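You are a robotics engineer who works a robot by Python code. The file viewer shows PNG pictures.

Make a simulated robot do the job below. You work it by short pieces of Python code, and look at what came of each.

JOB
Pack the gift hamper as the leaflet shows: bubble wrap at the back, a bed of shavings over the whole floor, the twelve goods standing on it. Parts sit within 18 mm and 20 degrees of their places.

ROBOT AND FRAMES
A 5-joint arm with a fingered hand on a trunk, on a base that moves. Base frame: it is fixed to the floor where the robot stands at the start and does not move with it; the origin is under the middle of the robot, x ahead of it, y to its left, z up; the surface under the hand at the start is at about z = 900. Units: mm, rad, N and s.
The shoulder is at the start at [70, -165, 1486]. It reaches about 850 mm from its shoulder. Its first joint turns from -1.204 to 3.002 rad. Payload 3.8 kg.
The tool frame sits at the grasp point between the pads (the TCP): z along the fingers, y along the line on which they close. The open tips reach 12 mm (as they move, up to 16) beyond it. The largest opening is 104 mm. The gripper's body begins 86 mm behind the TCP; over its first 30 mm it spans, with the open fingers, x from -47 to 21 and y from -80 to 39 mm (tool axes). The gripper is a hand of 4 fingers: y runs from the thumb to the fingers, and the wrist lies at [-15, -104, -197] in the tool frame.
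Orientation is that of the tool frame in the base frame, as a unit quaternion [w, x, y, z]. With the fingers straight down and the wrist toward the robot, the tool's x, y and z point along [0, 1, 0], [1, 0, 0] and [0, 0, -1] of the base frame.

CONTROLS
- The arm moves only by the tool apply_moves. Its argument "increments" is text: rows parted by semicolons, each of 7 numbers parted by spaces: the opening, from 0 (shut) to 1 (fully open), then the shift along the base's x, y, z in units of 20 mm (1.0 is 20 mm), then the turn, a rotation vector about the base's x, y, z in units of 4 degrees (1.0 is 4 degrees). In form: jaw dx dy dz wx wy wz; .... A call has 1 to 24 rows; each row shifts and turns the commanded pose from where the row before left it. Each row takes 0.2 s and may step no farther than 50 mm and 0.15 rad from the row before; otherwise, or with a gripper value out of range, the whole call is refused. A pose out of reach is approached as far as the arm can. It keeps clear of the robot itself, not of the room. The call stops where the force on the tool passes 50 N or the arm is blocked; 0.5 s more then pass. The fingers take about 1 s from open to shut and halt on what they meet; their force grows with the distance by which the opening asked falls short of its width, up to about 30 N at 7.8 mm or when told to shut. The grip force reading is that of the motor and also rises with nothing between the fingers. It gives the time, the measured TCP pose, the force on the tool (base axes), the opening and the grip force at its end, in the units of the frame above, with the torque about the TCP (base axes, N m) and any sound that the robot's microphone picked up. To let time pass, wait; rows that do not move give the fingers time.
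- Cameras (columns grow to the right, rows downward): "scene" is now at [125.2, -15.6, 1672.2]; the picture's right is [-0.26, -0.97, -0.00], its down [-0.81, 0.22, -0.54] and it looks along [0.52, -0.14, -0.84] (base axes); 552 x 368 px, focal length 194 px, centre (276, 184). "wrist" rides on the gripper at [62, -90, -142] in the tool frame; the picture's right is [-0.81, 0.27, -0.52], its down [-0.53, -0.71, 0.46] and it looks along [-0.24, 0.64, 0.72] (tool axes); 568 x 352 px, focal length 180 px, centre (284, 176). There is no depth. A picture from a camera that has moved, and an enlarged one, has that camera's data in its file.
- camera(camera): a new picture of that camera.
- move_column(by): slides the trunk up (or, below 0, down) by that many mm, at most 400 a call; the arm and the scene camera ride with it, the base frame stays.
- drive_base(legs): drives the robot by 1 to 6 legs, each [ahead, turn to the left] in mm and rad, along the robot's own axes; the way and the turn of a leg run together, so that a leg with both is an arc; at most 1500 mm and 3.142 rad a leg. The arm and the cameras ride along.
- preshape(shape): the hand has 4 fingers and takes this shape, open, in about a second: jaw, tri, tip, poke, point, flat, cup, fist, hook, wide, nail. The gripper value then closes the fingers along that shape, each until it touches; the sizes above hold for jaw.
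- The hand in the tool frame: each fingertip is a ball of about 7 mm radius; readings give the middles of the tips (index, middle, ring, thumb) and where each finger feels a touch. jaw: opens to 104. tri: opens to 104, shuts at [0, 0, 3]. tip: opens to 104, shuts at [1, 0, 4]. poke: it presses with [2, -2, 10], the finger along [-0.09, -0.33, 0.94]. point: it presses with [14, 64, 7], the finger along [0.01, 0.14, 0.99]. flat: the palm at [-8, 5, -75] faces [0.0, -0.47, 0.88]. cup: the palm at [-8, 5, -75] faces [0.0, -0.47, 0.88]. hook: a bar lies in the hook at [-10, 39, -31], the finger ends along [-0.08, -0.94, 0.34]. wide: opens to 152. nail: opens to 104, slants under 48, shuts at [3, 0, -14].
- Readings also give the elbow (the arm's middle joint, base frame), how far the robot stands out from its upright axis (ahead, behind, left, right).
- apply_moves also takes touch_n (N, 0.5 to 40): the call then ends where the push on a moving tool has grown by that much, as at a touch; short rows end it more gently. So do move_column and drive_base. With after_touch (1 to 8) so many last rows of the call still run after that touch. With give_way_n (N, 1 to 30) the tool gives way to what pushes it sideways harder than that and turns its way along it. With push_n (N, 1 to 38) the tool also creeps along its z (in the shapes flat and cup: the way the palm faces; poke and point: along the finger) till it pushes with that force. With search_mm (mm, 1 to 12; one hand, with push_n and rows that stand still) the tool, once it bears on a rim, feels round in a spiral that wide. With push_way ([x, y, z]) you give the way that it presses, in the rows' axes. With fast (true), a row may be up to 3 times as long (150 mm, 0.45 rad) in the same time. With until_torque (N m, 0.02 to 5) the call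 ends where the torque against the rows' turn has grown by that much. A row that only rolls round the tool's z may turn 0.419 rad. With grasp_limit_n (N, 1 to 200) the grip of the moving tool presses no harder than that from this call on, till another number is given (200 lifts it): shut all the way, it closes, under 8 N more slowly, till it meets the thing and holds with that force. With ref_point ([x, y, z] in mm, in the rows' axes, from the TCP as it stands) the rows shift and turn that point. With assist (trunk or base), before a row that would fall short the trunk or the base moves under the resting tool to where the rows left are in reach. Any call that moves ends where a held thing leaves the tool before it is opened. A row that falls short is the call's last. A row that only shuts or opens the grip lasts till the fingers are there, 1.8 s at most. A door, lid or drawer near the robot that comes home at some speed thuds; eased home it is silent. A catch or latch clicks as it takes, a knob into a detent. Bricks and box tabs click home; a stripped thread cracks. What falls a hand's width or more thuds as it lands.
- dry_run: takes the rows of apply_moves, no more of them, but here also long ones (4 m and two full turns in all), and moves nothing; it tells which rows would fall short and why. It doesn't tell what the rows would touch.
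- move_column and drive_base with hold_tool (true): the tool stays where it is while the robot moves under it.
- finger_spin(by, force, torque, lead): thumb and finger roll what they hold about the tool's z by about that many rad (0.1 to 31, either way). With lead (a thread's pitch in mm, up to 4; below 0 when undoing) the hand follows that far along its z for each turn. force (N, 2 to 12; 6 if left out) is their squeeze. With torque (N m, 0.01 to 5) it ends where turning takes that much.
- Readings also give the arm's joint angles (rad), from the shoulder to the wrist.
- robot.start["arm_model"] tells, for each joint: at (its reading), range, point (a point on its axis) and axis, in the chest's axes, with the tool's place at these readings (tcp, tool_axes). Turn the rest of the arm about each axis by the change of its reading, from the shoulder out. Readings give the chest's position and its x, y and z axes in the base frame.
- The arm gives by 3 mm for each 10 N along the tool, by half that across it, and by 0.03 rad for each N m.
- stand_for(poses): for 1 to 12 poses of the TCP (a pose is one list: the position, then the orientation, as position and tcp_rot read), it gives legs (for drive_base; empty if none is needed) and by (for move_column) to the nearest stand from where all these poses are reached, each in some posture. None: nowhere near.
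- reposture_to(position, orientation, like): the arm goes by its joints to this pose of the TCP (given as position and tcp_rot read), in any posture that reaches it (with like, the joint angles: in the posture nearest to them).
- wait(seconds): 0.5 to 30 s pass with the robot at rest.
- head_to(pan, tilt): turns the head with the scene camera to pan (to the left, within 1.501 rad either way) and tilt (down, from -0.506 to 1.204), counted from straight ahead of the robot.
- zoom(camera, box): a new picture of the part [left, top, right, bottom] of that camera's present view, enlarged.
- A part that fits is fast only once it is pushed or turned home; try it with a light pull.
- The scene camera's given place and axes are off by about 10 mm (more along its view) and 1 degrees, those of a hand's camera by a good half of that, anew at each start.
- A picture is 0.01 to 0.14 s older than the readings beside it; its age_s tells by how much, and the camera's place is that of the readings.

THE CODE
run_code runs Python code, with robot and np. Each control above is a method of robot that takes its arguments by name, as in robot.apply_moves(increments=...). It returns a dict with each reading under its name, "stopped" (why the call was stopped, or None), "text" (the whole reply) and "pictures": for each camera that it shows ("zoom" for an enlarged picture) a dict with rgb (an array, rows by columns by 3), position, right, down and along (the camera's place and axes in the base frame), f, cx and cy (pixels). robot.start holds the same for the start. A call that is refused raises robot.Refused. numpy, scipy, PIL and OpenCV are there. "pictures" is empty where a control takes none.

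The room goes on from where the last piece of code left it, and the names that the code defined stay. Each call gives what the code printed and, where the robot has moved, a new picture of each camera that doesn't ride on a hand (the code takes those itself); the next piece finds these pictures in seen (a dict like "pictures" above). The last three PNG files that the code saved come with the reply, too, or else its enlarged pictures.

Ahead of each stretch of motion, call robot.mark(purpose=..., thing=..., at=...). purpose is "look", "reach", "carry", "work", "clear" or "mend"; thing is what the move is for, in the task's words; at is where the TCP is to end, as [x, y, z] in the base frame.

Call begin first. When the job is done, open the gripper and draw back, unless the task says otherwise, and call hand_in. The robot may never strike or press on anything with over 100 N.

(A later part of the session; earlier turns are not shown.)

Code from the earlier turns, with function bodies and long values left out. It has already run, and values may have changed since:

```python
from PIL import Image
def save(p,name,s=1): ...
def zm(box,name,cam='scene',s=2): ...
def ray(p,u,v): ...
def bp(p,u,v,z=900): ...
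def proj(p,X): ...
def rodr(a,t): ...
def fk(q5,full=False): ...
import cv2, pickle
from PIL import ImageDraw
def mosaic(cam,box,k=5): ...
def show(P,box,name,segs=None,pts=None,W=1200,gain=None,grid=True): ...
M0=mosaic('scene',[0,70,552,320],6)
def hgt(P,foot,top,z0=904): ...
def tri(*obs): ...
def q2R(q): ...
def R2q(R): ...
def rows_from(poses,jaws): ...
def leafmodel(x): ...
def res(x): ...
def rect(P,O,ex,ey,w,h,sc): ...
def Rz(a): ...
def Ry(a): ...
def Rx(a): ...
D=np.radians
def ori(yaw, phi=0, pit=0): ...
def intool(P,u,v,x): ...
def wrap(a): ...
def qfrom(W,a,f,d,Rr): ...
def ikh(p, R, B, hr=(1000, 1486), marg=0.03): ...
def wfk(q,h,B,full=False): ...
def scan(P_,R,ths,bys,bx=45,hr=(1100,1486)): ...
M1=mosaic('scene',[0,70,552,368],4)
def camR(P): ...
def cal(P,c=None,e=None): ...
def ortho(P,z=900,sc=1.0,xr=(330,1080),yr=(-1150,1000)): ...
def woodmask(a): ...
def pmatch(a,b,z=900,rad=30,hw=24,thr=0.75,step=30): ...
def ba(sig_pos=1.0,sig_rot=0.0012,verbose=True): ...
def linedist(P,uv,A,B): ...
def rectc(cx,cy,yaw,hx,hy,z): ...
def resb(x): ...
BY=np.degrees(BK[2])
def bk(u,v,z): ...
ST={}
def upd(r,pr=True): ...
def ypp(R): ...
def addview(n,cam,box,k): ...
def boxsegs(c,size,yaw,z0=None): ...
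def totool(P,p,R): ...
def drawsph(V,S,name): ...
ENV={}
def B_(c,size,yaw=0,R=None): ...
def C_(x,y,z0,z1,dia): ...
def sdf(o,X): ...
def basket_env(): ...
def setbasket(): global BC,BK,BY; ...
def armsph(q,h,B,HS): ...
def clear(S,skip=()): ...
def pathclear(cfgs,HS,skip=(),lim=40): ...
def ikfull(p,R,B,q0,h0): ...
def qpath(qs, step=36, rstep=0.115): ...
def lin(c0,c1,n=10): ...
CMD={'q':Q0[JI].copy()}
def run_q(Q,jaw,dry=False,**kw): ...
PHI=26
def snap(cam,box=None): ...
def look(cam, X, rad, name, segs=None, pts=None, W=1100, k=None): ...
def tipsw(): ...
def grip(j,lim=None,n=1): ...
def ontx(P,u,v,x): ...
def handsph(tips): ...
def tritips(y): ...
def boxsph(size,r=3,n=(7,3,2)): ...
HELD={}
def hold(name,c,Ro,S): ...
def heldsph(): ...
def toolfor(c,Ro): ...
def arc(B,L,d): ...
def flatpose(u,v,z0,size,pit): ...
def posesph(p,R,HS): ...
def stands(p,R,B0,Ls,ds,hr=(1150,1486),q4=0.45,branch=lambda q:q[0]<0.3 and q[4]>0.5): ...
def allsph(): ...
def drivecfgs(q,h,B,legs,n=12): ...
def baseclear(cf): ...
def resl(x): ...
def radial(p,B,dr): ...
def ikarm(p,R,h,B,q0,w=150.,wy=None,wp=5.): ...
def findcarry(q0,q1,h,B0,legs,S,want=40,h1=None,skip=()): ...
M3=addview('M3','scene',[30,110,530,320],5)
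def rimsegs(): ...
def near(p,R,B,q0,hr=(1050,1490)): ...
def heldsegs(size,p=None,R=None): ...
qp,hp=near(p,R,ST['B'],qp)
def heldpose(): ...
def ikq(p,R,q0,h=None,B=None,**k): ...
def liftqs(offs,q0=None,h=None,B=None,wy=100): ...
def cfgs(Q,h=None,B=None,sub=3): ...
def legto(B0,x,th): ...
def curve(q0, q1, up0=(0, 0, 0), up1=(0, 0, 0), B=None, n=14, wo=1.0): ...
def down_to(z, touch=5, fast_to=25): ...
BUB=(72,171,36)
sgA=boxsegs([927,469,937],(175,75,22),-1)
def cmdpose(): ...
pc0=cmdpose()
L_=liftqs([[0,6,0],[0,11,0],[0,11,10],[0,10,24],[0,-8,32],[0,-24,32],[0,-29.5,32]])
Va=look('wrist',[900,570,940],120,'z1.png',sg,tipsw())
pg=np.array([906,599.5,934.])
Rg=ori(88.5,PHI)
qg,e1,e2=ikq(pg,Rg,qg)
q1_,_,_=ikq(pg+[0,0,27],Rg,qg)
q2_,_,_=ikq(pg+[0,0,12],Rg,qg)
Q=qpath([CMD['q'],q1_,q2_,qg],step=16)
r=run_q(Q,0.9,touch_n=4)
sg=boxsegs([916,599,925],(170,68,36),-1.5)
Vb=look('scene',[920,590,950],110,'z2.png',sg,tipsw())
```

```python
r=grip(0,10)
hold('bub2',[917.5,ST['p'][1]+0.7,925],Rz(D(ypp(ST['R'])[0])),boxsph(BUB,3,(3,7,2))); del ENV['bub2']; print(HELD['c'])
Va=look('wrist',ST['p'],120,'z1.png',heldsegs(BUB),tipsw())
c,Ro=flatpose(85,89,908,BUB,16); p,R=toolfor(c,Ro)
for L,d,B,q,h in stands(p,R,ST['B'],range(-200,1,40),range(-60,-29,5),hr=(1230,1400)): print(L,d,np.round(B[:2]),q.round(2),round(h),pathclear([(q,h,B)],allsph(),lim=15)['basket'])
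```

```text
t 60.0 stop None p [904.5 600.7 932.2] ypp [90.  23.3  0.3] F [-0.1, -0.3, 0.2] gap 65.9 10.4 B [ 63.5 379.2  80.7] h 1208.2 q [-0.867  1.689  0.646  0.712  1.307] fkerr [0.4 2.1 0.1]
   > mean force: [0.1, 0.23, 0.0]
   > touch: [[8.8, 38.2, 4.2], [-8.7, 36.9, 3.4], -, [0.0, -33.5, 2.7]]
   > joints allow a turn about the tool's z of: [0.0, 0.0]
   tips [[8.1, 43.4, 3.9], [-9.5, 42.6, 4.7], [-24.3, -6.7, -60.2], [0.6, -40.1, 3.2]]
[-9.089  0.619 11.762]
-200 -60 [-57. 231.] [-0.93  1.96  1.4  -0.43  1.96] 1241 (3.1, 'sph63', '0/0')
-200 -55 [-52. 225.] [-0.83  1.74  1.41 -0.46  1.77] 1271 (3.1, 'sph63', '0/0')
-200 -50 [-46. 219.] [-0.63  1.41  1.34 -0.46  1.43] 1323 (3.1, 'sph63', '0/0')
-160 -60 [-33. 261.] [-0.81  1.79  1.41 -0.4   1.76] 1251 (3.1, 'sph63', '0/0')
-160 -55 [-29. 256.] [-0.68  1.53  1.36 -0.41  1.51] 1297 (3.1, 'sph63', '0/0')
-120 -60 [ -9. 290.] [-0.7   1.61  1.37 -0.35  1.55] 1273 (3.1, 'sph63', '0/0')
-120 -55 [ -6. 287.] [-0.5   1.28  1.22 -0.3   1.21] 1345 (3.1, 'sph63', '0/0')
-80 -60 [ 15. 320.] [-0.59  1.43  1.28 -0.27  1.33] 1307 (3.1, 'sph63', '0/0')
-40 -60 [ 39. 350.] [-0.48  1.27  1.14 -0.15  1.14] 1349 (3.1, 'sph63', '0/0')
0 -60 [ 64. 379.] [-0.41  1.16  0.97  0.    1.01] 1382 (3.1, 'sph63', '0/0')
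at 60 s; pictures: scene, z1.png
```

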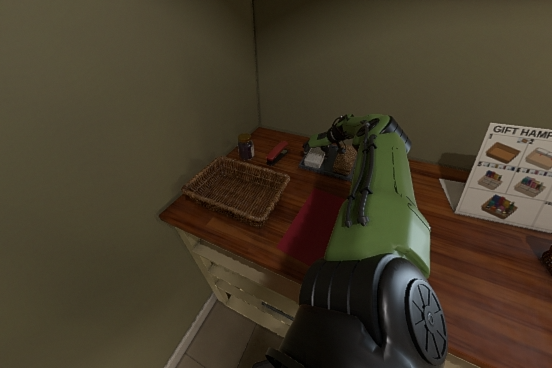

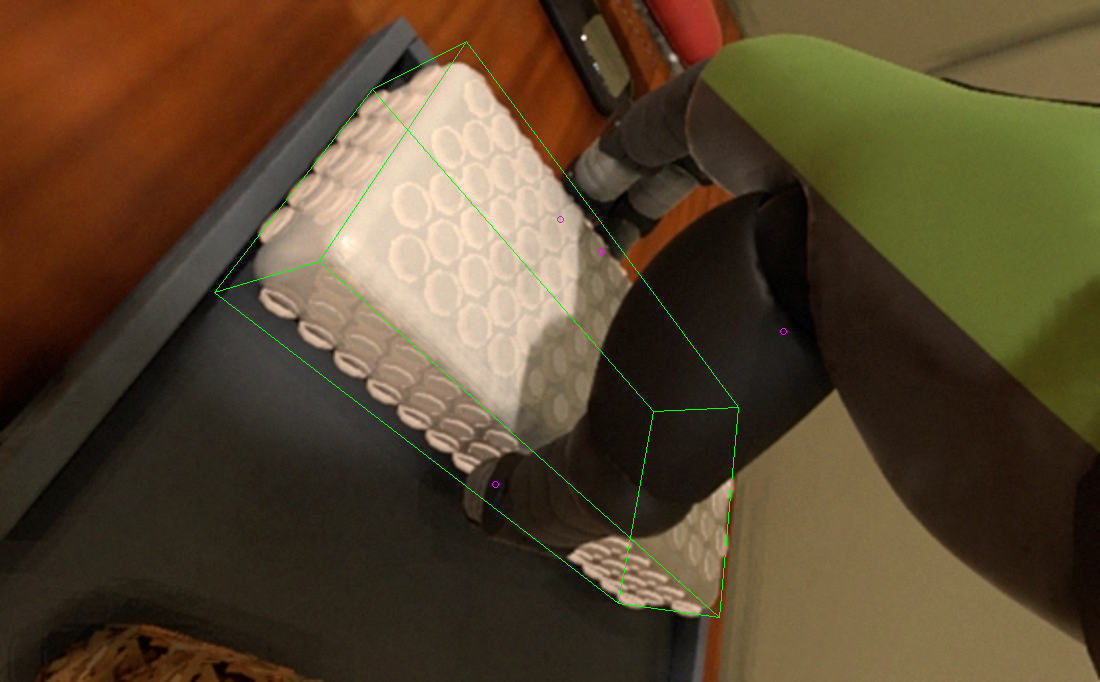

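```python
def flatpose(u,v,z0,size,pit,roll=0):
    Ro=Rz(D(BY))@Ry(-D(pit))@Rx(D(roll)); piv=bk(u-size[0]/2,v,z0)
    c=piv+Ro@[size[0]/2,0,size[2]/2]; c[2]+=abs(np.sin(D(roll)))*size[1]/2*np.cos(D(pit))
    return c,Ro
def parts(p,R,y,skip=('counter',)):
    H=handsph(tritips(y)); out={}
    for n,sl in (('fing',slice(0,20)),('thumb',slice(30,43)),('body',slice(43,63)),('cam',slice(63,65))):
        cl=clear(posesph(p,R,H[sl]),skip); k=min(cl,key=lambda k:cl[k][0]); out[n]=(k,cl[k][0])
    if HELD:
        cl=clear(posesph(p,R,heldsph()),skip+('floor',)); k=min(cl,key=lambda k:cl[k][0]); out['held']=(k,cl[k][0])
    return out
for u,v,pit,roll in ((85,89,16,0),(84,86,16,0),(83,86,14,0),(82,86,12,0),(83,86,14,2),(84,86,16,3)):
    print(u,v,pit,roll,parts(*toolfor(*flatpose(u,v,907,BUB,pit,roll)),48))
```

```text
85 89 16 0 {'fing': ('basket', -0.0), 'thumb': ('floor', 9.8), 'body': ('basket', 39.4), 'cam': ('basket', 1.9), 'held': ('basket', 8.9)}
84 86 16 0 {'fing': ('basket', 0.9), 'thumb': ('floor', 9.8), 'body': ('basket', 42.0), 'cam': ('basket', 1.8), 'held': ('b1', 8.5)}
83 86 14 0 {'fing': ('basket', -0.0), 'thumb': ('floor', 10.3), 'body': ('basket', 42.9), 'cam': ('basket', 5.1), 'held': ('b1', 8.5)}
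82 86 12 0 {'fing': ('basket', -0.9), 'thumb': ('floor', 10.9), 'body': ('basket', 43.8), 'cam': ('basket', 8.3), 'held': ('b1', 8.5)}
83 86 14 2 {'fing': ('basket', 0.9), 'thumb': ('floor', 13.6), 'body': ('basket', 49.8), 'cam': ('basket', 12.3), 'held': ('b1', 7.4)}
84 86 16 3 {'fing': ('basket', 2.4), 'thumb': ('floor', 14.6), 'body': ('basket', 52.2), 'cam': ('basket', 12.5), 'held': ('b1', 6.9)}
at 60 s; pictures: none, as the robot has not moved
```

```python
c,Ro=flatpose(84,87,907,BUB,16,3); p,R=toolfor(c,Ro)
for L,d,B,q,h in stands(p,R,ST['B'],range(-280,-79,40),range(-55,-34,5),hr=(1230,1400)): print(L,d,np.round(B[:2]),q.round(2),round(h))
def plan_carry(p,R,leg,hov,qref,want=35):
    Bp=arc(ST['B'],*leg[0]); qp,hp=near(p,R,Bp,qref); h=hp+hov; S=allsph()
    res=findcarry(CMD['q'],qp,h,ST['B'],leg,S,want)
    for c_,qc,cl in res:
        Q1=qpath([CMD['q'],qc]); Q2=qpath(curve(qc,qp,up1=(0,0,120),B=Bp))
        print(c_,qc,cl,wfk(qc,h,ST['B'])[0].round(),wfk(qc,h,Bp)[0].round(),len(Q1),len(Q2),pathclear(cfgs(Q1,h),S,lim=30),pathclear(cfgs(Q2,h,Bp),S,lim=30))
    return res[0][1],qp,hp
leg=[[-200,float(D(-48))]]
qc,qp,hp=plan_carry(p,R,leg,45,qp); print(qp,hp)
```

```text
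-280 -55 [-98. 163.] [-1.04  2.03  1.35 -0.43  2.16] 1260
-280 -50 [-89. 155.] [-0.95  1.83  1.39 -0.48  2.  ] 1283
-280 -45 [-80. 147.] [-0.8   1.57  1.39 -0.52  1.74] 1317
-240 -55 [-75. 194.] [-0.91  1.87  1.38 -0.42  1.96] 1263
-240 -50 [-67. 187.] [-0.8   1.63  1.38 -0.45  1.74] 1298
-200 -55 [-52. 225.] [-0.79  1.69  1.38 -0.38  1.74] 1277
-200 -50 [-46. 219.] [-0.62  1.39  1.3  -0.38  1.45] 1334
-160 -55 [-29. 256.] [-0.67  1.51  1.32 -0.32  1.52] 1305
-120 -55 [ -6. 287.] [-0.55  1.32  1.2  -0.22  1.3 ] 1346
-80 -55 [ 17. 318.] [-0.44  1.17  1.02 -0.07  1.12] 1387
518 [-0.615  1.705  0.896  0.305  1.114] 35.0 [ 916.  699. 1217.] [ 765. -203. 1217.] 6 14 {} {'basket': (11.1, 'sph69', '33/39'), 'b1': (15.0, 'sph65', '39/39')}
583 [-0.675  1.54   1.599 -0.514  1.269] 35.0 [ 754.  708. 1072.] [ 664.  -76. 1072.] 10 10 {} {'basket': (14.5, 'sph0', '24/27'), 'b1': (15.0, 'sph65', '27/27')}
585 [-0.709  1.577  1.589 -0.48   1.316] 35.0 [ 752.  710. 1071.] [ 663.  -74. 1071.] 10 10 {} {'basket': (14.5, 'sph0', '24/27'), 'b1': (15.0, 'sph65', '27/27')}
[-0.431  1.167  1.151 -0.314  1.177] 1386.6586940591196
at 60 s; pictures: none, as the robot has not moved
```

```python
def do_carry(thing,p,R,leg,hov,qref,want=35,jaw=0,pick=None,up=120):
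    Bp=arc(ST['B'],*leg[0]); qp,hp=near(p,R,Bp,qref); h=min(hp+hov,1485); S=allsph()
    res=findcarry(CMD['q'],qp,h,ST['B'],leg,S,want)
    if pick is None:
        low=[x for x in res if x[1][2]>1.0 and x[0]<res[0][0]+150]; qc=(low or res)[0][1]
    else: qc=res[pick][1]
    Q1=qpath([CMD['q'],qc]); c1=pathclear(cfgs(Q1,h),S,lim=30); c2=pathclear(drivecfgs(qc,h,ST['B'],leg,24),S,lim=50)
    print('qc',qc,c1,c2,'base',baseclear(drivecfgs(qc,h,ST['B'],leg)))
    assert min([v[0] for v in c1.values()]+[99])>12 and min([v[0] for v in c2.values()]+[99])>22
    robot.mark(purpose='carry',thing=thing,at=p.round().tolist())
    r=upd(robot.move_column(by=float(h-ST['h']))); assert not r['stopped'] and r['finger_gap']>20
    r=run_q(Q1,jaw); assert not r['stopped']
    r=upd(robot.drive_base(legs=leg)); assert not r['stopped']
    qp,hp=near(p,R,ST['B'],qp); Q2=qpath(curve(CMD['q'],qp,up1=(0,0,up))); c3=pathclear(cfgs(Q2),S,lim=25); print(qp,hp,c3)
    assert min([v[0] for v in c3.values()]+[99])>6
    r=run_q(Q2,jaw); heldpose(); print('target',p,'off',(ST['p']-p).round(1))
    return qp
leg=[[-240,float(D(-50))]]
qp=do_carry('bubble wrap',p,R,leg,50,np.array([-0.8,1.63,1.38,-0.45,1.74]))
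Va=look('wrist',ST['p'],150,'z1.png',heldsegs(BUB)+rimsegs(),tipsw()); Vb=look('scene',ST['p'],170,'z2.png',heldsegs(BUB)+rimsegs()+boxsegs(bk(79,-93,925),(72,170,34),BY),tipsw())
```

```text
qc [-0.704  1.806  1.704 -0.788  1.604] {} {'basket2': (43.9, 'sph101', '0/24'), 'leaflet': (25.7, 'sph69', '17/24'), 'basket': (35.3, 'sph89', '24/24')} base 25.1
t 62.2 stop None p [ 904.6  599.2 1069.9] ypp [90.  23.3  0.3] F [0.1, -0.3, -0.2] gap 65.8 10.0 B [ 64.5 381.2  80.7] h 1349.5 q [-0.867  1.688  0.651  0.705  1.306] fkerr [-0.3 -1.7 -2.2]
   > touch: [[9.1, 37.6, 4.1], [-8.7, 36.8, 4.0], -, [-0.3, -33.9, 2.0]]
t 64.9 stop None p [ 750.5  770.9 1082.8] ypp [56.1 30.5 24.8] F [-0.4, -0.1, 0.6] gap 67.3 9.8 B [ 62.9 379.6  80.7] h 1351.0 q [-0.689  1.791  1.71  -0.784  1.585] fkerr [ 0.1  0.2 -0. ]
   > touch: [[9.0, 38.3, 3.8], [-7.6, 36.8, 4.5], -, [0.0, -34.7, 3.0]]
   > joints allow a turn about the tool's z of: [0.175, 0.0]
t 67.7 stop None p [ 674.5  -86.8 1082.6] ypp [ 5.7 30.7 24.8] F [-0.6, -0.2, -0.7] gap 67.2 10.4 B [-67.9 186.   30.9] h 1351.6 q [-0.705  1.806  1.712 -0.798  1.606] fkerr [ 0.7  1.  -0.2]
   > touch: [[7.8, 37.0, 4.1], [-8.2, 37.3, 4.7], -, [-0.2, -34.6, 3.2]]
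[-0.799  1.63   1.381 -0.451  1.745] 1298.0550290817334 {'basket': (13.9, 'sph0', '24/27'), 'b1': (22.0, 'sph65', '27/27')}
t 70.0 stop None p [ 647.8 -208.5  999. ] ypp [-1.2 19.8 17.2] F [-0.4, -0.5, 0.7] gap 68.2 9.7 B [-68.2 186.1  30.9] h 1352.1 q [-0.803  1.634  1.389 -0.463  1.745] fkerr [-0.5 -0.4 -0.8]
   > touch: [[9.2, 37.9, 5.3], [-7.5, 36.0, 4.1], -, [-0.5, -34.6, 3.5]]
   > joints allow a turn about the tool's z of: [0.175, 0.0]
   held at u,v,z [ 76.1  87.  991.7] yaw,pitch,roll [  0.1 -15.8   2.8] lowest 961.4
target [ 649.437 -209.332  945.876] off [-1.6  0.8 53.1]
at 70 s; pictures: scene, z1.png, z2.png
```

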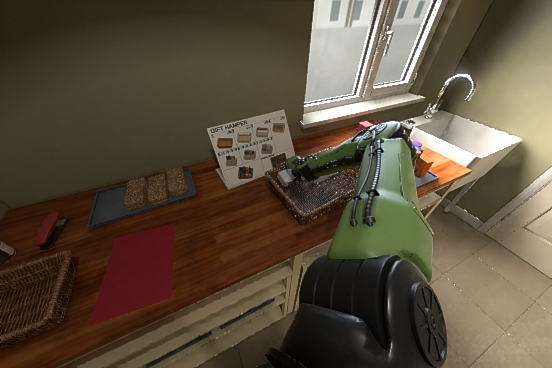

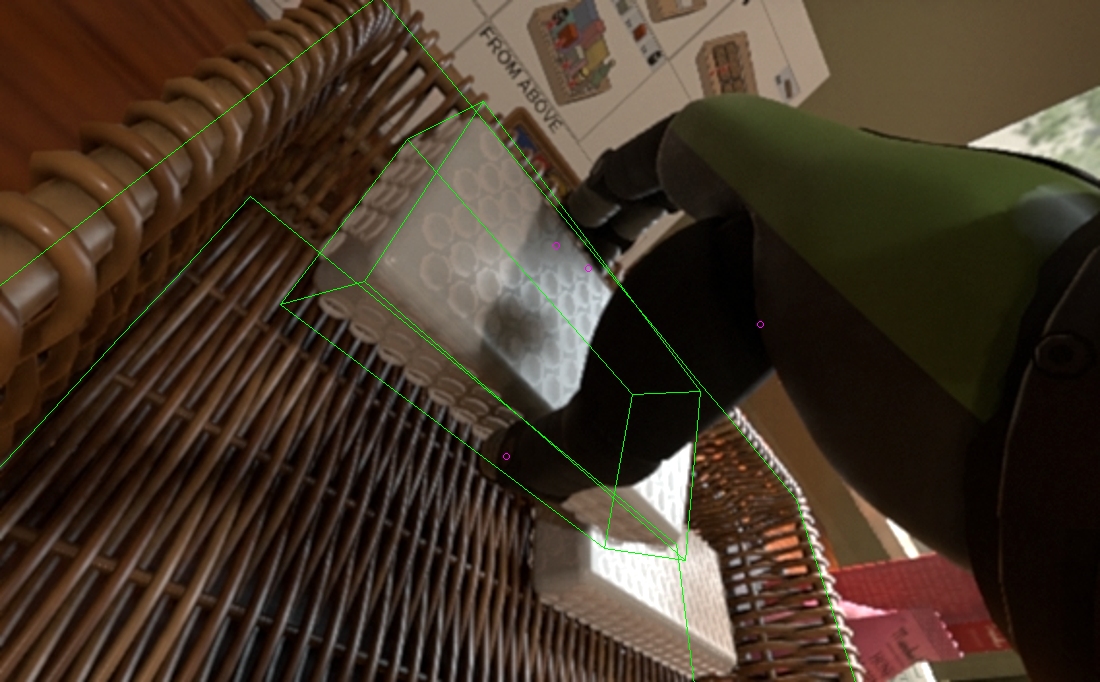

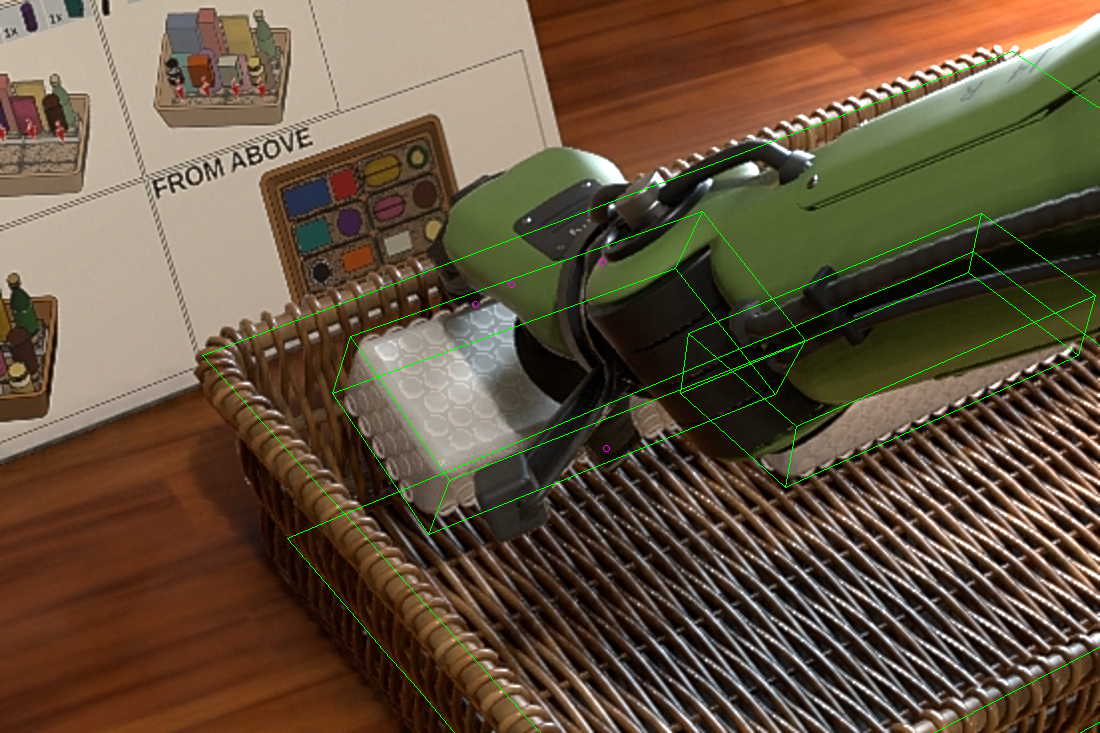

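```python
def setdown(dz,touch=2.5):
    r=upd(robot.move_column(by=float(dz),touch_n=touch)); heldpose()
    if r['stopped']: CMD['q']=ST['q'].copy()
    return r
r=setdown(-55)
if ST['p'][2]<p[2]+5:
    robot.mark(purpose='clear',thing='bubble wrap',at=(ST['p']+[0,0,120]).round().tolist())
    r=grip(0.78); HELD.clear()
sg=boxsegs(bk(80,87,925),(70,170,35),BY)+boxsegs(bk(79,-93,925),(70,170,35),BY)
Va=look('wrist',ST['p'],150,'z1.png',sg+rimsegs(),tipsw()); Vb=look('scene',ST['p'],170,'z2.png',sg+rimsegs(),tipsw())
Vp=look('scene',[925,380,930],150,'z3.png')
```

```text
t 74.2 stop None p [ 647.9 -208.6  943.9] ypp [-1.3 19.7 17.4] F [-0.1, 0.0, 2.2] gap 68.2 9.7 B [-67.9 186.7  30.9] h 1296.7 q [-0.799  1.63   1.388 -0.459  1.744] fkerr [-0.6 -1.4 -0.2]
   > touch: [[8.5, 38.0, 4.1], [-8.4, 37.1, 4.1], -, [-0.7, -34.0, 3.4]]
   held at u,v,z [ 76.2  86.9 936.6] yaw,pitch,roll [  0.  -16.    2.7] lowest 906.3
t 75.5 stop None p [ 648.  -209.   943.5] ypp [-1.2 19.2 17.5] F [-0.7, 0.1, 0.0] gap 82.6 0.1 B [-67.6 186.3  30.9] h 1296.8 q [-0.791  1.621  1.386 -0.456  1.735] fkerr [-0.3 -0.4 -0.1]
   > mean force: [-0.15, 0.0, 0.77]
   > joints allow a turn about the tool's z of: [0.175, 0.0]
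   tips [[9.0, 48.1, 4.1], [-7.3, 47.7, 3.4], [-25.2, -7.9, -56.9], [-0.4, -47.7, 2.1]]
at 76 s; pictures: scene, z1.png, z2.png, z3.png
```

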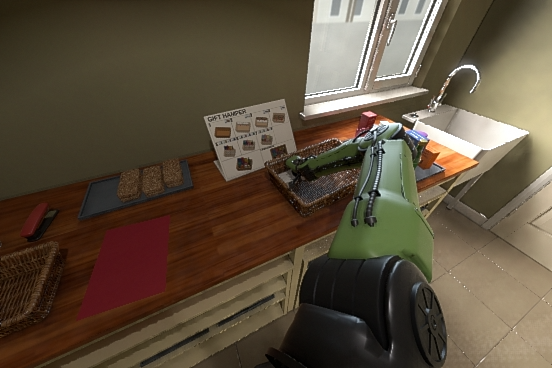

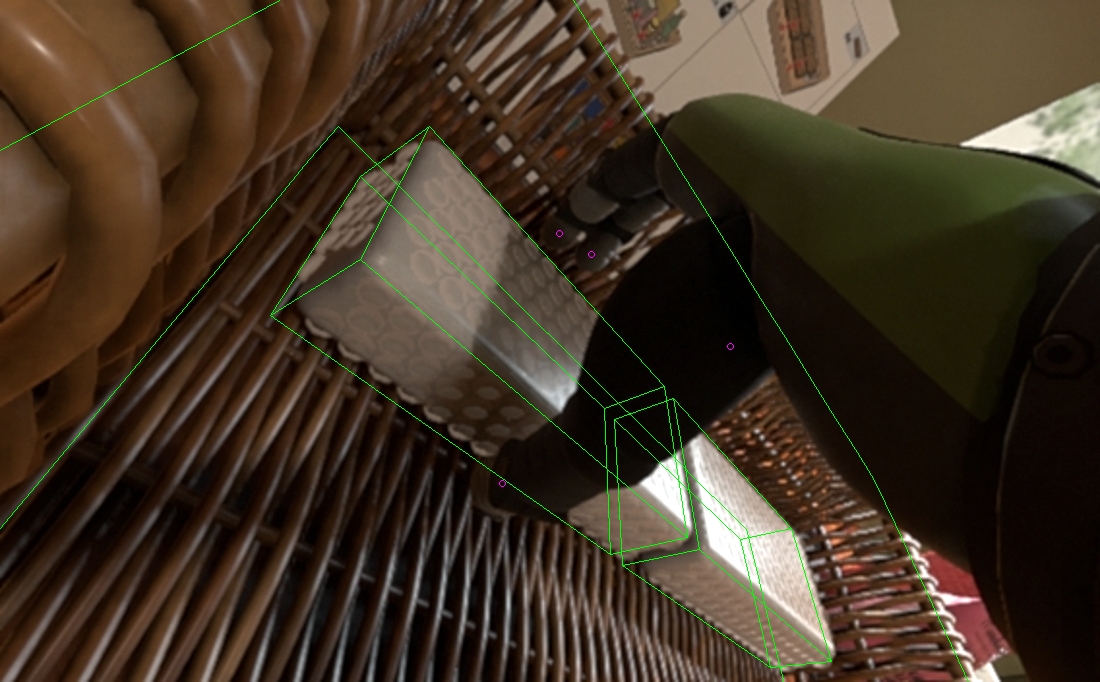

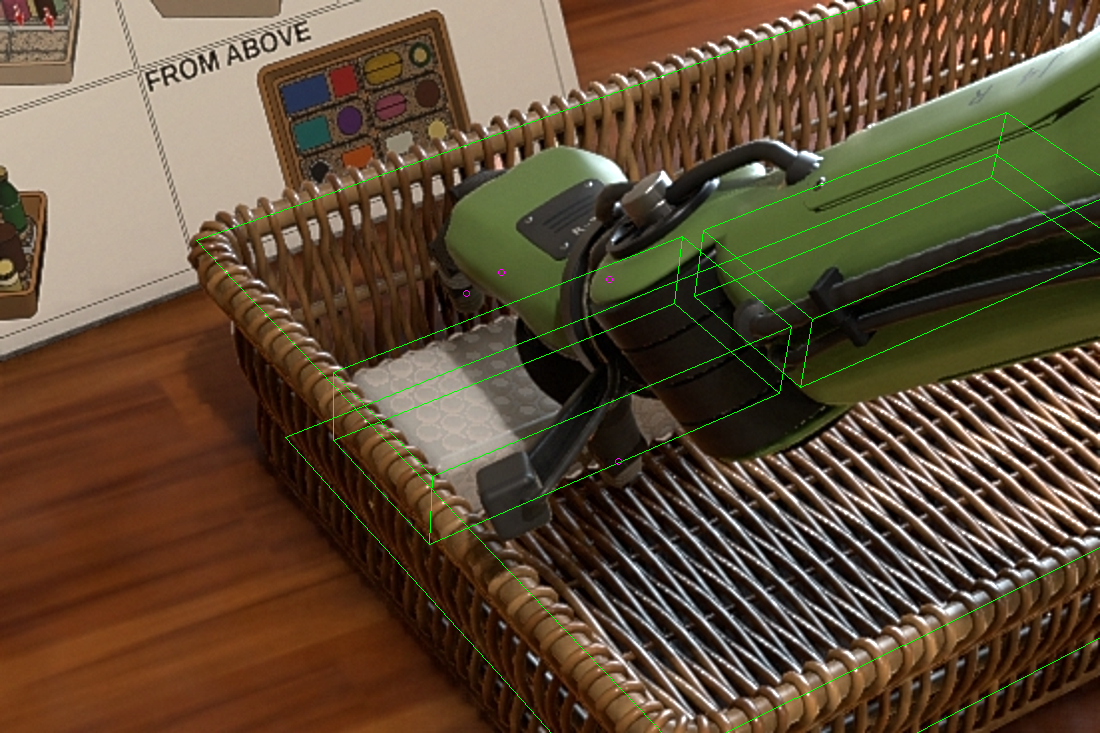

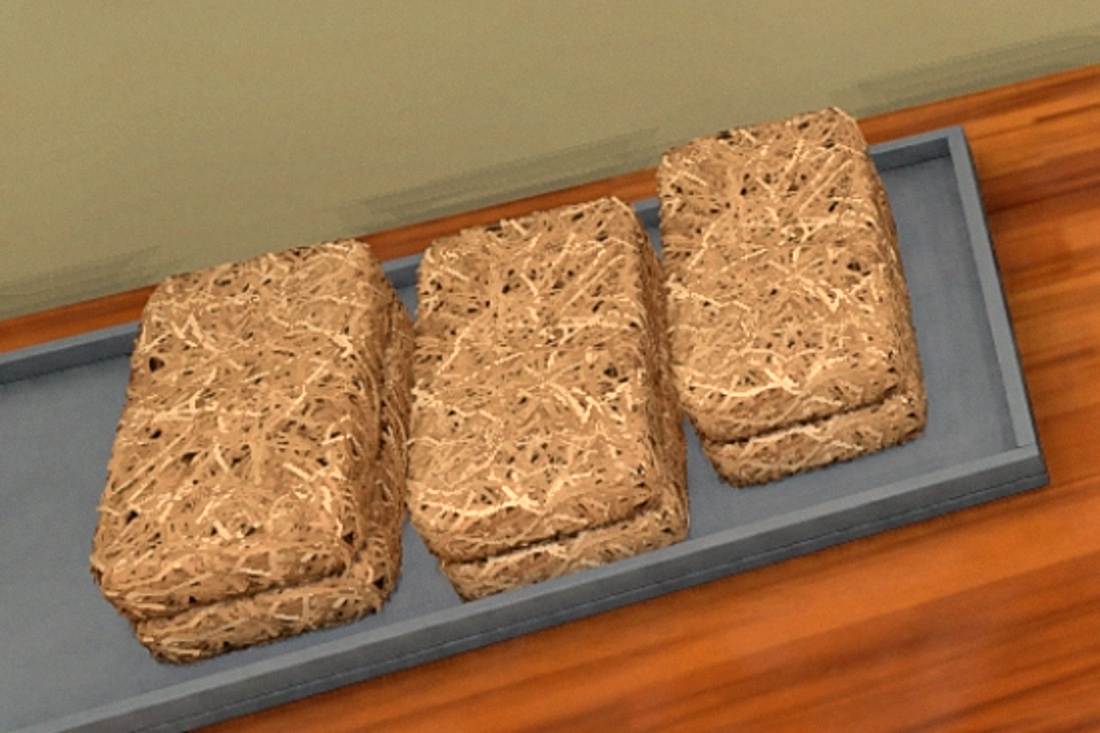

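```python
ENV['b2']=[B_(bk(80,86,925),(70,170,36),BY)]
def orth(P,z,xr,yr,sc): return ortho(P,z,sc,xr,yr)[0]
def sweep(Ps,xr,yr,zs):
    out=[]
    for z in zs:
        g=[cv2.GaussianBlur(orth(P,z,xr,yr,1.5).astype(np.float32).mean(2),(0,0),1.2) for P in Ps]; g=[x-cv2.GaussianBlur(x,(0,0),8) for x in g]
        out.append(np.mean([np.corrcoef(g[i].ravel(),g[j].ravel())[0,1] for i in range(len(g)) for j in range(i)]))
    out=np.array(out); return zs[np.argmax(out)],out.max().round(2)
Ps=[cal(M0),cal(M1),cal(M3),Vp]
for n,xr,yr in (('A',(870,990),(450,490)),('B',(850,970),(357,397)),('C',(880,1000),(274,314))):
    print(n,sweep(Ps,xr,yr,np.arange(935,970,1.)))
def orthoshow(Ps,z,xr,yr,sc,name,segs=None):
    ims=[]
    for P in Ps:
        a=orth(P,z,xr,yr,sc).astype(float); a=np.clip(a*np.clip(230/np.percentile(a,99),1,3),0,255).astype(np.uint8)
        im=Image.fromarray(a); d=ImageDraw.Draw(im); st=20
        for y in range((yr[0]//st+1)*st,yr[1],st):
            u=(yr[1]-y)*sc; d.line([(u,0),(u,8)],fill=(0,255,255)); d.text((u-8,9),str(y),fill=(0,255,255))
        for x in range((xr[0]//st+1)*st,xr[1],st):
            v=(xr[1]-x)*sc; d.line([(0,v),(8,v)],fill=(0,255,255)); d.text((10,v-5),str(x),fill=(0,255,255))
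        for s in (segs or []): d.line([((yr[1]-X[1])*sc,(xr[1]-X[0])*sc) for X in s],fill=(0,255,0))
        ims.append(np.array(im))
    Image.fromarray(np.vstack(ims)).save(name)
orthoshow([cal(M1),Vp],950,(800,1040),(230,540),3,'z1.png')
```

```text
A (np.float64(948.0), np.float64(0.87))
B (np.float64(948.0), np.float64(0.88))
C (np.float64(949.0), np.float64(0.87))
at 76 s; pictures: z1.png
```

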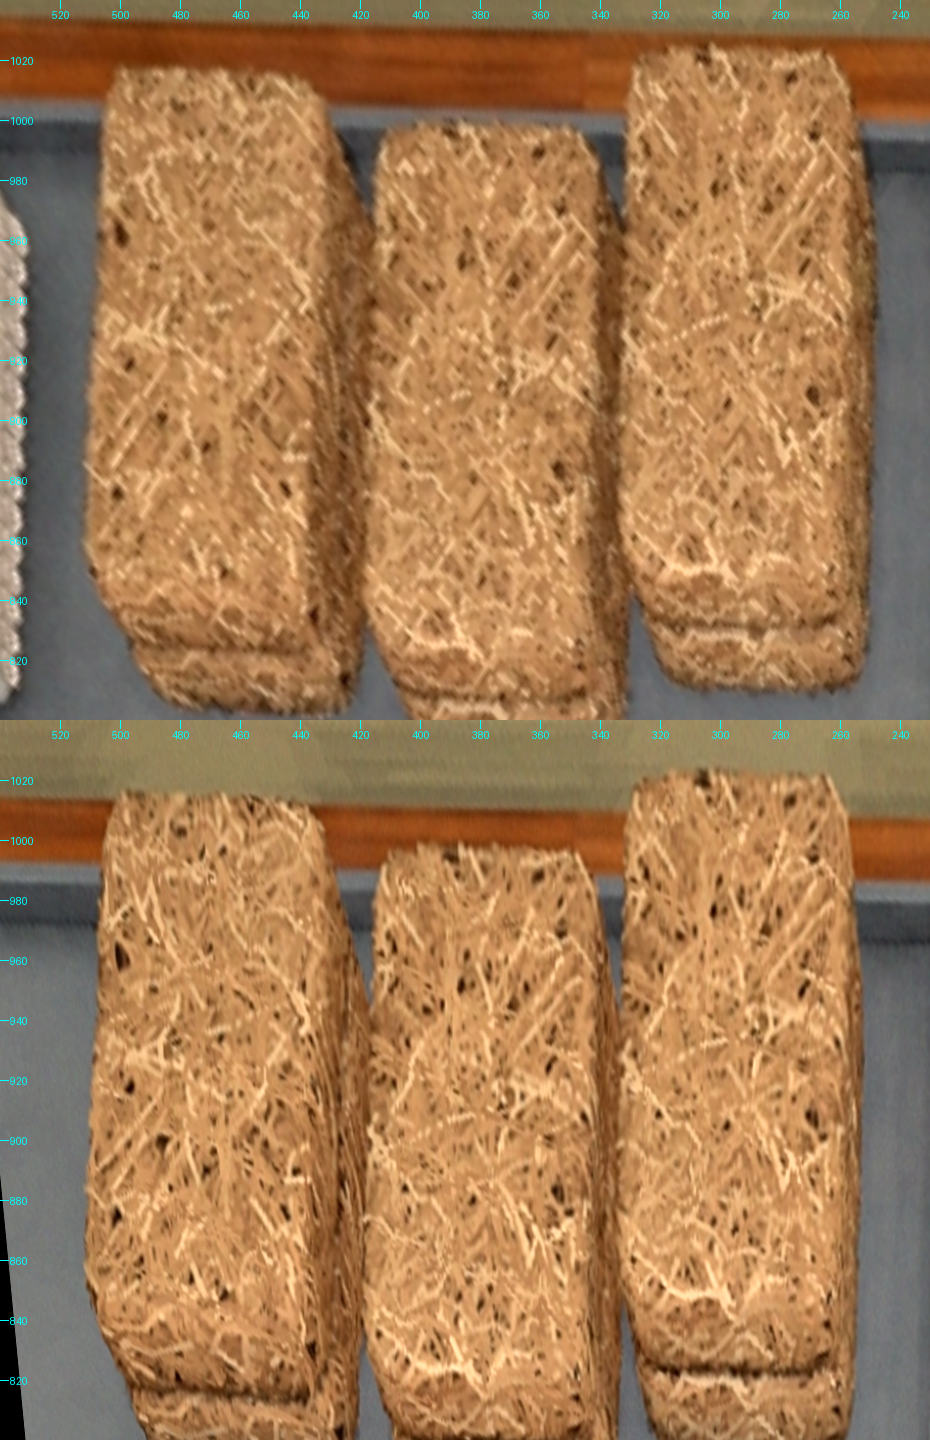

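```python
PAD=(73,173,21)
for k in 'ABC': ENV.pop(k,None)
ENV.pop('trayrim')
PADS={'A1':([929,472,938],-2),'B1':([910,379,938],-1),'C1':([935,295.5,938],-0.7),'A2':([929,472,917],-1),'B2':([910,379,917],-1),'C2':([935,295.5,917],-0.7)}
for k,(c_,y_) in PADS.items(): ENV[k]=[B_(c_,(173,73,21),y_)]
def legs2(B0,pg,Rg,qref,ths=(70,73,76,79,82,85),x=65):
    for th in ths:
        leg=legto(B0,x,th); Bn=arc(B0,*leg[0]); q,h=near(pg,Rg,Bn,qref)
        if q is not None: print(th,np.round(leg[0],2),np.round(Bn[:2]),q.round(2),round(h))
Rg=ori(88,25); pg=np.array([917,473,943.5]); QPICK=np.array([-0.867,1.68,0.66,0.65,1.28])
legs2(ST['B'],pg,Rg,QPICK)
```

```text
70 [212.26   0.68] [ 65. 347.] [-0.85  1.77  0.76  0.67  1.26] 1206
73 [219.96   0.74] [ 65. 356.] [-0.84  1.68  0.71  0.69  1.2 ] 1231
76 [228.41   0.79] [ 65. 365.] [-0.84  1.59  0.64  0.73  1.15] 1251
79 [237.71   0.84] [ 65. 375.] [-0.83  1.51  0.55  0.78  1.11] 1266
82 [247.95   0.89] [ 65. 386.] [-0.81  1.44  0.43  0.86  1.07] 1273
85 [259.27   0.94] [ 65. 398.] [-0.8   1.38  0.28  0.97  1.05] 1267
at 76 s; pictures: none, as the robot has not moved
```

```python
def do_fetch(thing,pg,Rg,leg,jaw0,jaw,qref,up=(-10,0,130),want=32,y0=49):
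    S=handsph(tritips(y0)); h=ST['h']; Bn=arc(ST['B'],*leg[0]); qg,hg=near(pg,Rg,Bn,qref)
    res=findcarry(CMD['q'],qg,h,ST['B'],leg,S,want); best=None
    for c_,qc,cl in res:
        Q=qpath(curve(CMD['q'],qc,up0=Rz(D(BY))@np.array(up,float))); c0=pathclear(cfgs(Q)[:1],S); c1=pathclear(cfgs(Q),S,lim=20)
        c2=pathclear(drivecfgs(qc,h,ST['B'],leg,24),S,lim=50); c3=pathclear(cfgs(qpath([qc,qg]),B=Bn),S,lim=25)
        ok=all(v[0]>min(6,c0.get(k,(99,))[0]-0.7) for k,v in c1.items()) and min([v[0] for v in c2.values()]+[99])>22 and min([v[0] for v in c3.values()]+[99])>10
        print(ok,c_,qc,c1,c2,c3)
        if ok: best=(qc,Q); break
    assert best and baseclear(drivecfgs(qc,h,ST['B'],leg))>15
    r=run_q(best[1],jaw0); assert not r['stopped']
    Vb=look('scene',bk(30,0,930),230,'z3.png',rimsegs()+SEGS)
    robot.mark(purpose='reach',thing=thing,at=pg.round().tolist())
    r=upd(robot.drive_base(legs=leg)); assert not r['stopped']
    qg,hg=near(pg,Rg,ST['B'],qg); Q=qpath([CMD['q'],qg]); print(qg,hg,pathclear(lin((qg,ST['h'],ST['B']),(qg,hg,ST['B'])),handsph(tritips(8+51*jaw)),lim=15))
    r=run_q(Q,jaw); print('off',(ST['p']-pg).round(1),r['fingertips'])
    return Vb
SEGS=boxsegs(bk(80,86,925),(70,170,35),BY)+boxsegs(bk(79,-93,925),(70,170,35),BY)
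leg=legto(ST['B'],65,72)
Vk=do_fetch('shavings',pg,Rg,leg,0.78,0.78,QPICK)
def padsegs(ks): return sum([boxsegs(PADS[k][0],(173,73,21),PADS[k][1])[:1] for k in ks],[])
def droplines(z): return [[t,[t[0],t[1],z]] for t in [tipsw()[i] for i in (0,1,3)]]
Va=look('wrist',[890,450,945],110,'z1.png',padsegs(['A1','B1'])+droplines(948.5),tipsw())
```

```text
False 455 [-0.583  1.718  1.048  0.432  1.458] {'basket': (0.8, 'sph0', '2/48'), 'floor': (13.3, 'sph30', '0/48'), 'b2': (1.7, 'sph30', '5/48')} {'basket': (32.0, 'sph30', '2/24'), 'leaflet': (27.8, 'sph10', '7/24')} {}
False 539 [-0.561  1.735  1.505 -0.562  1.624] {'basket': (1.0, 'sph0', '0/30'), 'floor': (13.3, 'sph30', '0/30'), 'b2': (3.0, 'sph30', '6/30')} {'basket': (32.5, 'sph30', '2/24'), 'leaflet': (22.5, 'sph10', '7/24')} {}
False 617 [-0.627  1.663  1.693 -0.459  1.672] {'basket': (-14.5, 'sph32', '21/33'), 'floor': (13.3, 'sph30', '0/33'), 'b2': (3.4, 'sph30', '5/33')} {'basket': (32.0, 'sph33', '0/24'), 'B1': (49.6, 'sph10', '15/24'), 'basket2': (36.1, 'sph34', '24/24')} {'A1': (13.3, 'sph30', '15/27')}
Traceback (most recent call last):
  File "code66", line 21, in <module>
    Vk=do_fetch('shavings',pg,Rg,leg,0.78,0.78,QPICK)
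  File "code66", line 11, in do_fetch
    assert best and baseclear(drivecfgs(qc,h,ST['B'],leg))>15
           ^^^^^^^^^^^^^^^^^^^^^^^^^^^^^^^^^^^^^^^^^^^^^^^^^^
AssertionError
at 76 s; pictures: none, as the robot has not moved
```

```python
def do_fetch(thing,pg,Rg,leg,jaw0,jaw,qref,ups=((-25,0,130),(-40,0,130),(-10,0,130),(0,0,130),(15,0,130),(-25,-15,130)),want=32,y0=49):
    S=handsph(ST['fingertips']); h=ST['h']; Bn=arc(ST['B'],*leg[0]); qg,hg=near(pg,Rg,Bn,qref)
    res=findcarry(CMD['q'],qg,h,ST['B'],leg,S,want); best=None
    for c_,qc,cl in res:
        c2=pathclear(drivecfgs(qc,h,ST['B'],leg,24),S,lim=50); c3=pathclear(cfgs(qpath([qc,qg]),B=Bn),S,lim=25)
        if not(min([v[0] for v in c2.values()]+[99])>22 and min([v[0] for v in c3.values()]+[99])>10): continue
        for up in ups:
            Q=qpath(curve(CMD['q'],qc,up0=Rz(D(BY))@np.array(up,float))); c0=pathclear(cfgs(Q)[:1],S); c1=pathclear(cfgs(Q),S,lim=20)
            ok=all(v[0]>min(5,c0.get(k,(99,))[0]-0.7) for k,v in c1.items())
            print(ok,c_,up,qc,len(Q),c1,c2,c3)
            if ok: best=(qc,Q); break
        if best: break
    assert best and baseclear(drivecfgs(qc,h,ST['B'],leg))>15
    r=run_q(best[1],jaw0); assert not r['stopped']
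    Vb=look('scene',bk(30,0,930),230,'z3.png',rimsegs()+SEGS)
    robot.mark(purpose='reach',thing=thing,at=pg.round().tolist())
    r=upd(robot.drive_base(legs=leg)); assert not r['stopped']
    qg,hg=near(pg,Rg,ST['B'],qg); Q=qpath([CMD['q'],qg]); print(qg,hg,pathclear(lin((qg,ST['h'],ST['B']),(qg,hg,ST['B'])),handsph(tritips(8+51*jaw)),lim=15))
    r=run_q(Q,jaw); print('off',(ST['p']-pg).round(1),r['fingertips'])
    return Vb
Vk=do_fetch('shavings',pg,Rg,leg,0.78,0.78,QPICK)
def padsegs(ks): return sum([boxsegs(PADS[k][0],(173,73,21),PADS[k][1])[:1] for k in ks],[])
def droplines(z): return [[t,[t[0],t[1],z]] for t in [tipsw()[i] for i in (0,1,3)]]
Va=look('wrist',[890,450,945],110,'z1.png',padsegs(['A1','B1'])+droplines(948.5),tipsw())
```

```text
False 377 (-25, 0, 130) [-0.682  1.729  0.824  0.758  1.335] 20 {'basket': (1.6, 'sph0', '1/57'), 'floor': (14.7, 'sph30', '0/57'), 'b2': (3.7, 'sph30', '5/57')} {'basket': (32.6, 'sph30', '4/24'), 'leaflet': (26.5, 'sph10', '9/24')} {}
True 377 (-40, 0, 130) [-0.682  1.729  0.824  0.758  1.335] 20 {'basket': (1.7, 'sph0', '0/57'), 'floor': (14.7, 'sph30', '0/57'), 'b2': (5.0, 'sph0', '0/57')} {'basket': (32.6, 'sph30', '4/24'), 'leaflet': (26.5, 'sph10', '9/24')} {}
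t 79.8 stop None p [ 676.9 -199.2 1057.6] ypp [46.  16.7 11.8] F [0.3, 0.0, -0.7] gap 82.6 0.0 B [-67.6 186.4  30.9] h 1296.7 q [-0.681  1.728  0.831  0.752  1.339] fkerr [ 0.6 -1.1  0.1]
   > joints allow a turn about the tool's z of: [0.0, 0.0]
t 82.6 stop None p [ 877.4  548.6 1056.4] ypp [87.1 16.7 11.6] F [0.7, 0.7, 1.2] gap 82.6 0.1 B [ 61.5 350.5  72. ] h 1296.2 q [-0.681  1.728  0.829  0.756  1.339] fkerr [ 2.9 -1.8 -0.9]
[-0.847  1.722  0.702  0.707  1.235] 1213.503208111604 {'A1': (1.6, 'sph31', '10/10'), 'B1': (1.4, 'sph31', '10/10'), 'A2': (8.2, 'sph0', '10/10'), 'B2': (9.1, 'sph30', '10/10')}
t 83.7 stop None p [ 918.1  470.2 1026.1] ypp [88.  25.   0.2] F [0.2, 0.2, 0.2] gap 82.6 0.1 B [ 61.4 350.   72. ] h 1296.2 q [-0.845  1.719  0.703  0.705  1.234] fkerr [ 1.1 -1.5  0.4]
   > joints allow a turn about the tool's z of: [0.0, 0.0]
off [ 1.1 -2.8 82.6] [[9.0, 48.1, 4.1], [-7.3, 47.7, 3.4], [-25.3, -6.5, -55.3], [-0.3, -49.1, 4.0]]
at 84 s; pictures: scene, z3.png, z1.png
```

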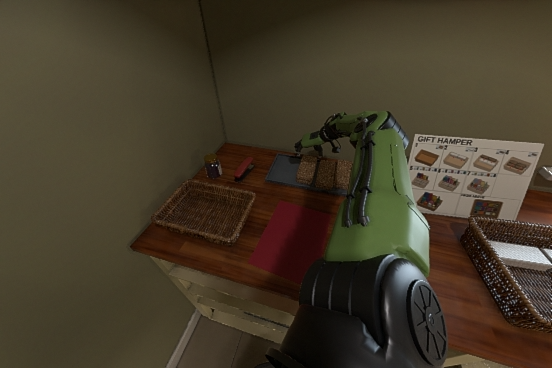

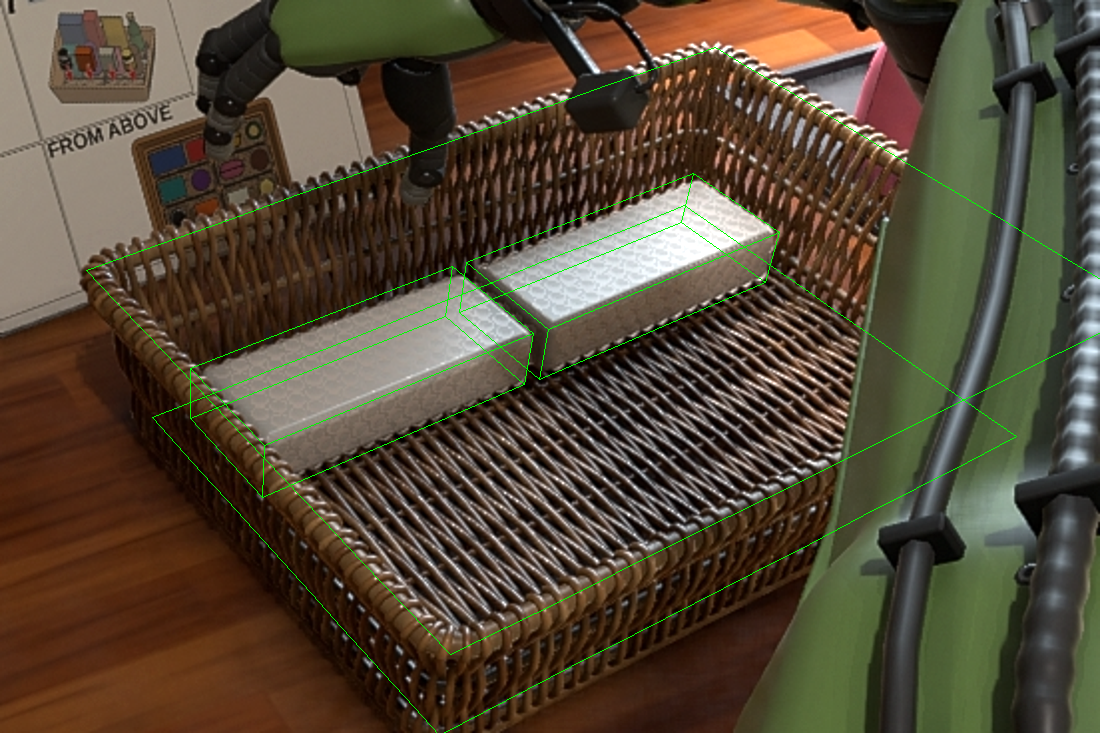

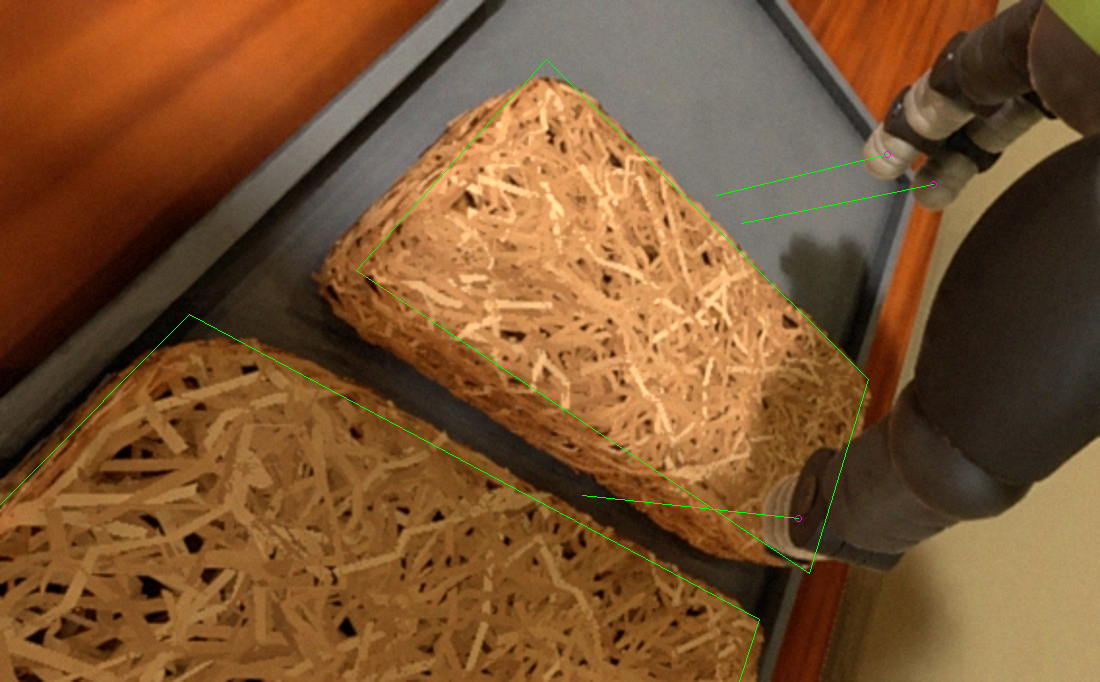

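```python
def run_q(Q,jaw,dry=False,fix=True,**kw):
    ps=[wfk(q,ST['h'],ST['B']) for q in Q]; n=len(ps)-1
    if fix:
        dl=cmdpose()-ps[0][0]
        if np.linalg.norm(dl)>15: print('   !! commanded pose differs',dl); dl*=0
        dl[2]=0
        ps=[(a+dl*(1-k/n),b) for k,(a,b) in enumerate(ps)]
    jaws=[jaw]*n if np.isscalar(jaw) else list(jaw)
    r=None
    for a in range(0,n,24):
        txt=rows_from(ps[a:a+25],jaws[a:a+24])
        if dry: return robot.dry_run(increments=txt)['text']
        r=upd(robot.apply_moves(increments=txt,**kw))
        if r['stopped']: CMD['q']=ST['q'].copy(); return r
    CMD['q']=np.array(Q[-1]); return r
print(cmdpose(),ST['p'])
def nudge(d,jaw):
    L_=liftqs([np.array(d,float)]); return run_q(L_,jaw,fix=False)
r=nudge([0,4.5,0],0.78); print(tipsw())
r=upd(robot.move_column(by=float(975-ST['p'][2])))
Va=look('wrist',[890,450,945],100,'z1.png',padsegs(['A1','B1'])+droplines(948.5),tipsw()); print(tipsw())
```

```text
[ 916.612  472.276 1025.767] [ 918.1  470.2 1026.1]
   wp [0. 4. 0.] 0.0 0.2 -0.3
t 84.3 stop None p [ 917.8  476.2 1024.7] ypp [88.  25.   0.1] F [0.3, 0.3, 0.0] gap 82.6 0.2 B [ 61.4 350.1  72. ] h 1296.2 q [-0.846  1.726  0.716  0.691  1.239] fkerr [ 1.6 -0.8 -1. ]
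   > joints allow a turn about the tool's z of: [0.0, 0.0]
[array([ 913.034,  524.504, 1017.257]), array([ 927.494,  523.594, 1024.769]), array([ 917.178,  469.627, 1085.502]), array([ 918.065,  427.067, 1021.127])]
t 85.5 stop None p [916.5 475.9 976. ] ypp [88.  25.   0.1] F [-1.1, -0.5, 1.0] gap 82.6 0.1 B [ 61.7 348.6  72. ] h 1246.6 q [-0.846  1.728  0.714  0.696  1.243] fkerr [ 0.4 -0.4 -1.2]
[array([911.734, 524.204, 968.557]), array([926.194, 523.294, 976.069]), array([ 915.878,  469.327, 1036.802]), array([916.765, 426.767, 972.427])]
at 86 s; pictures: scene, z1.png
```

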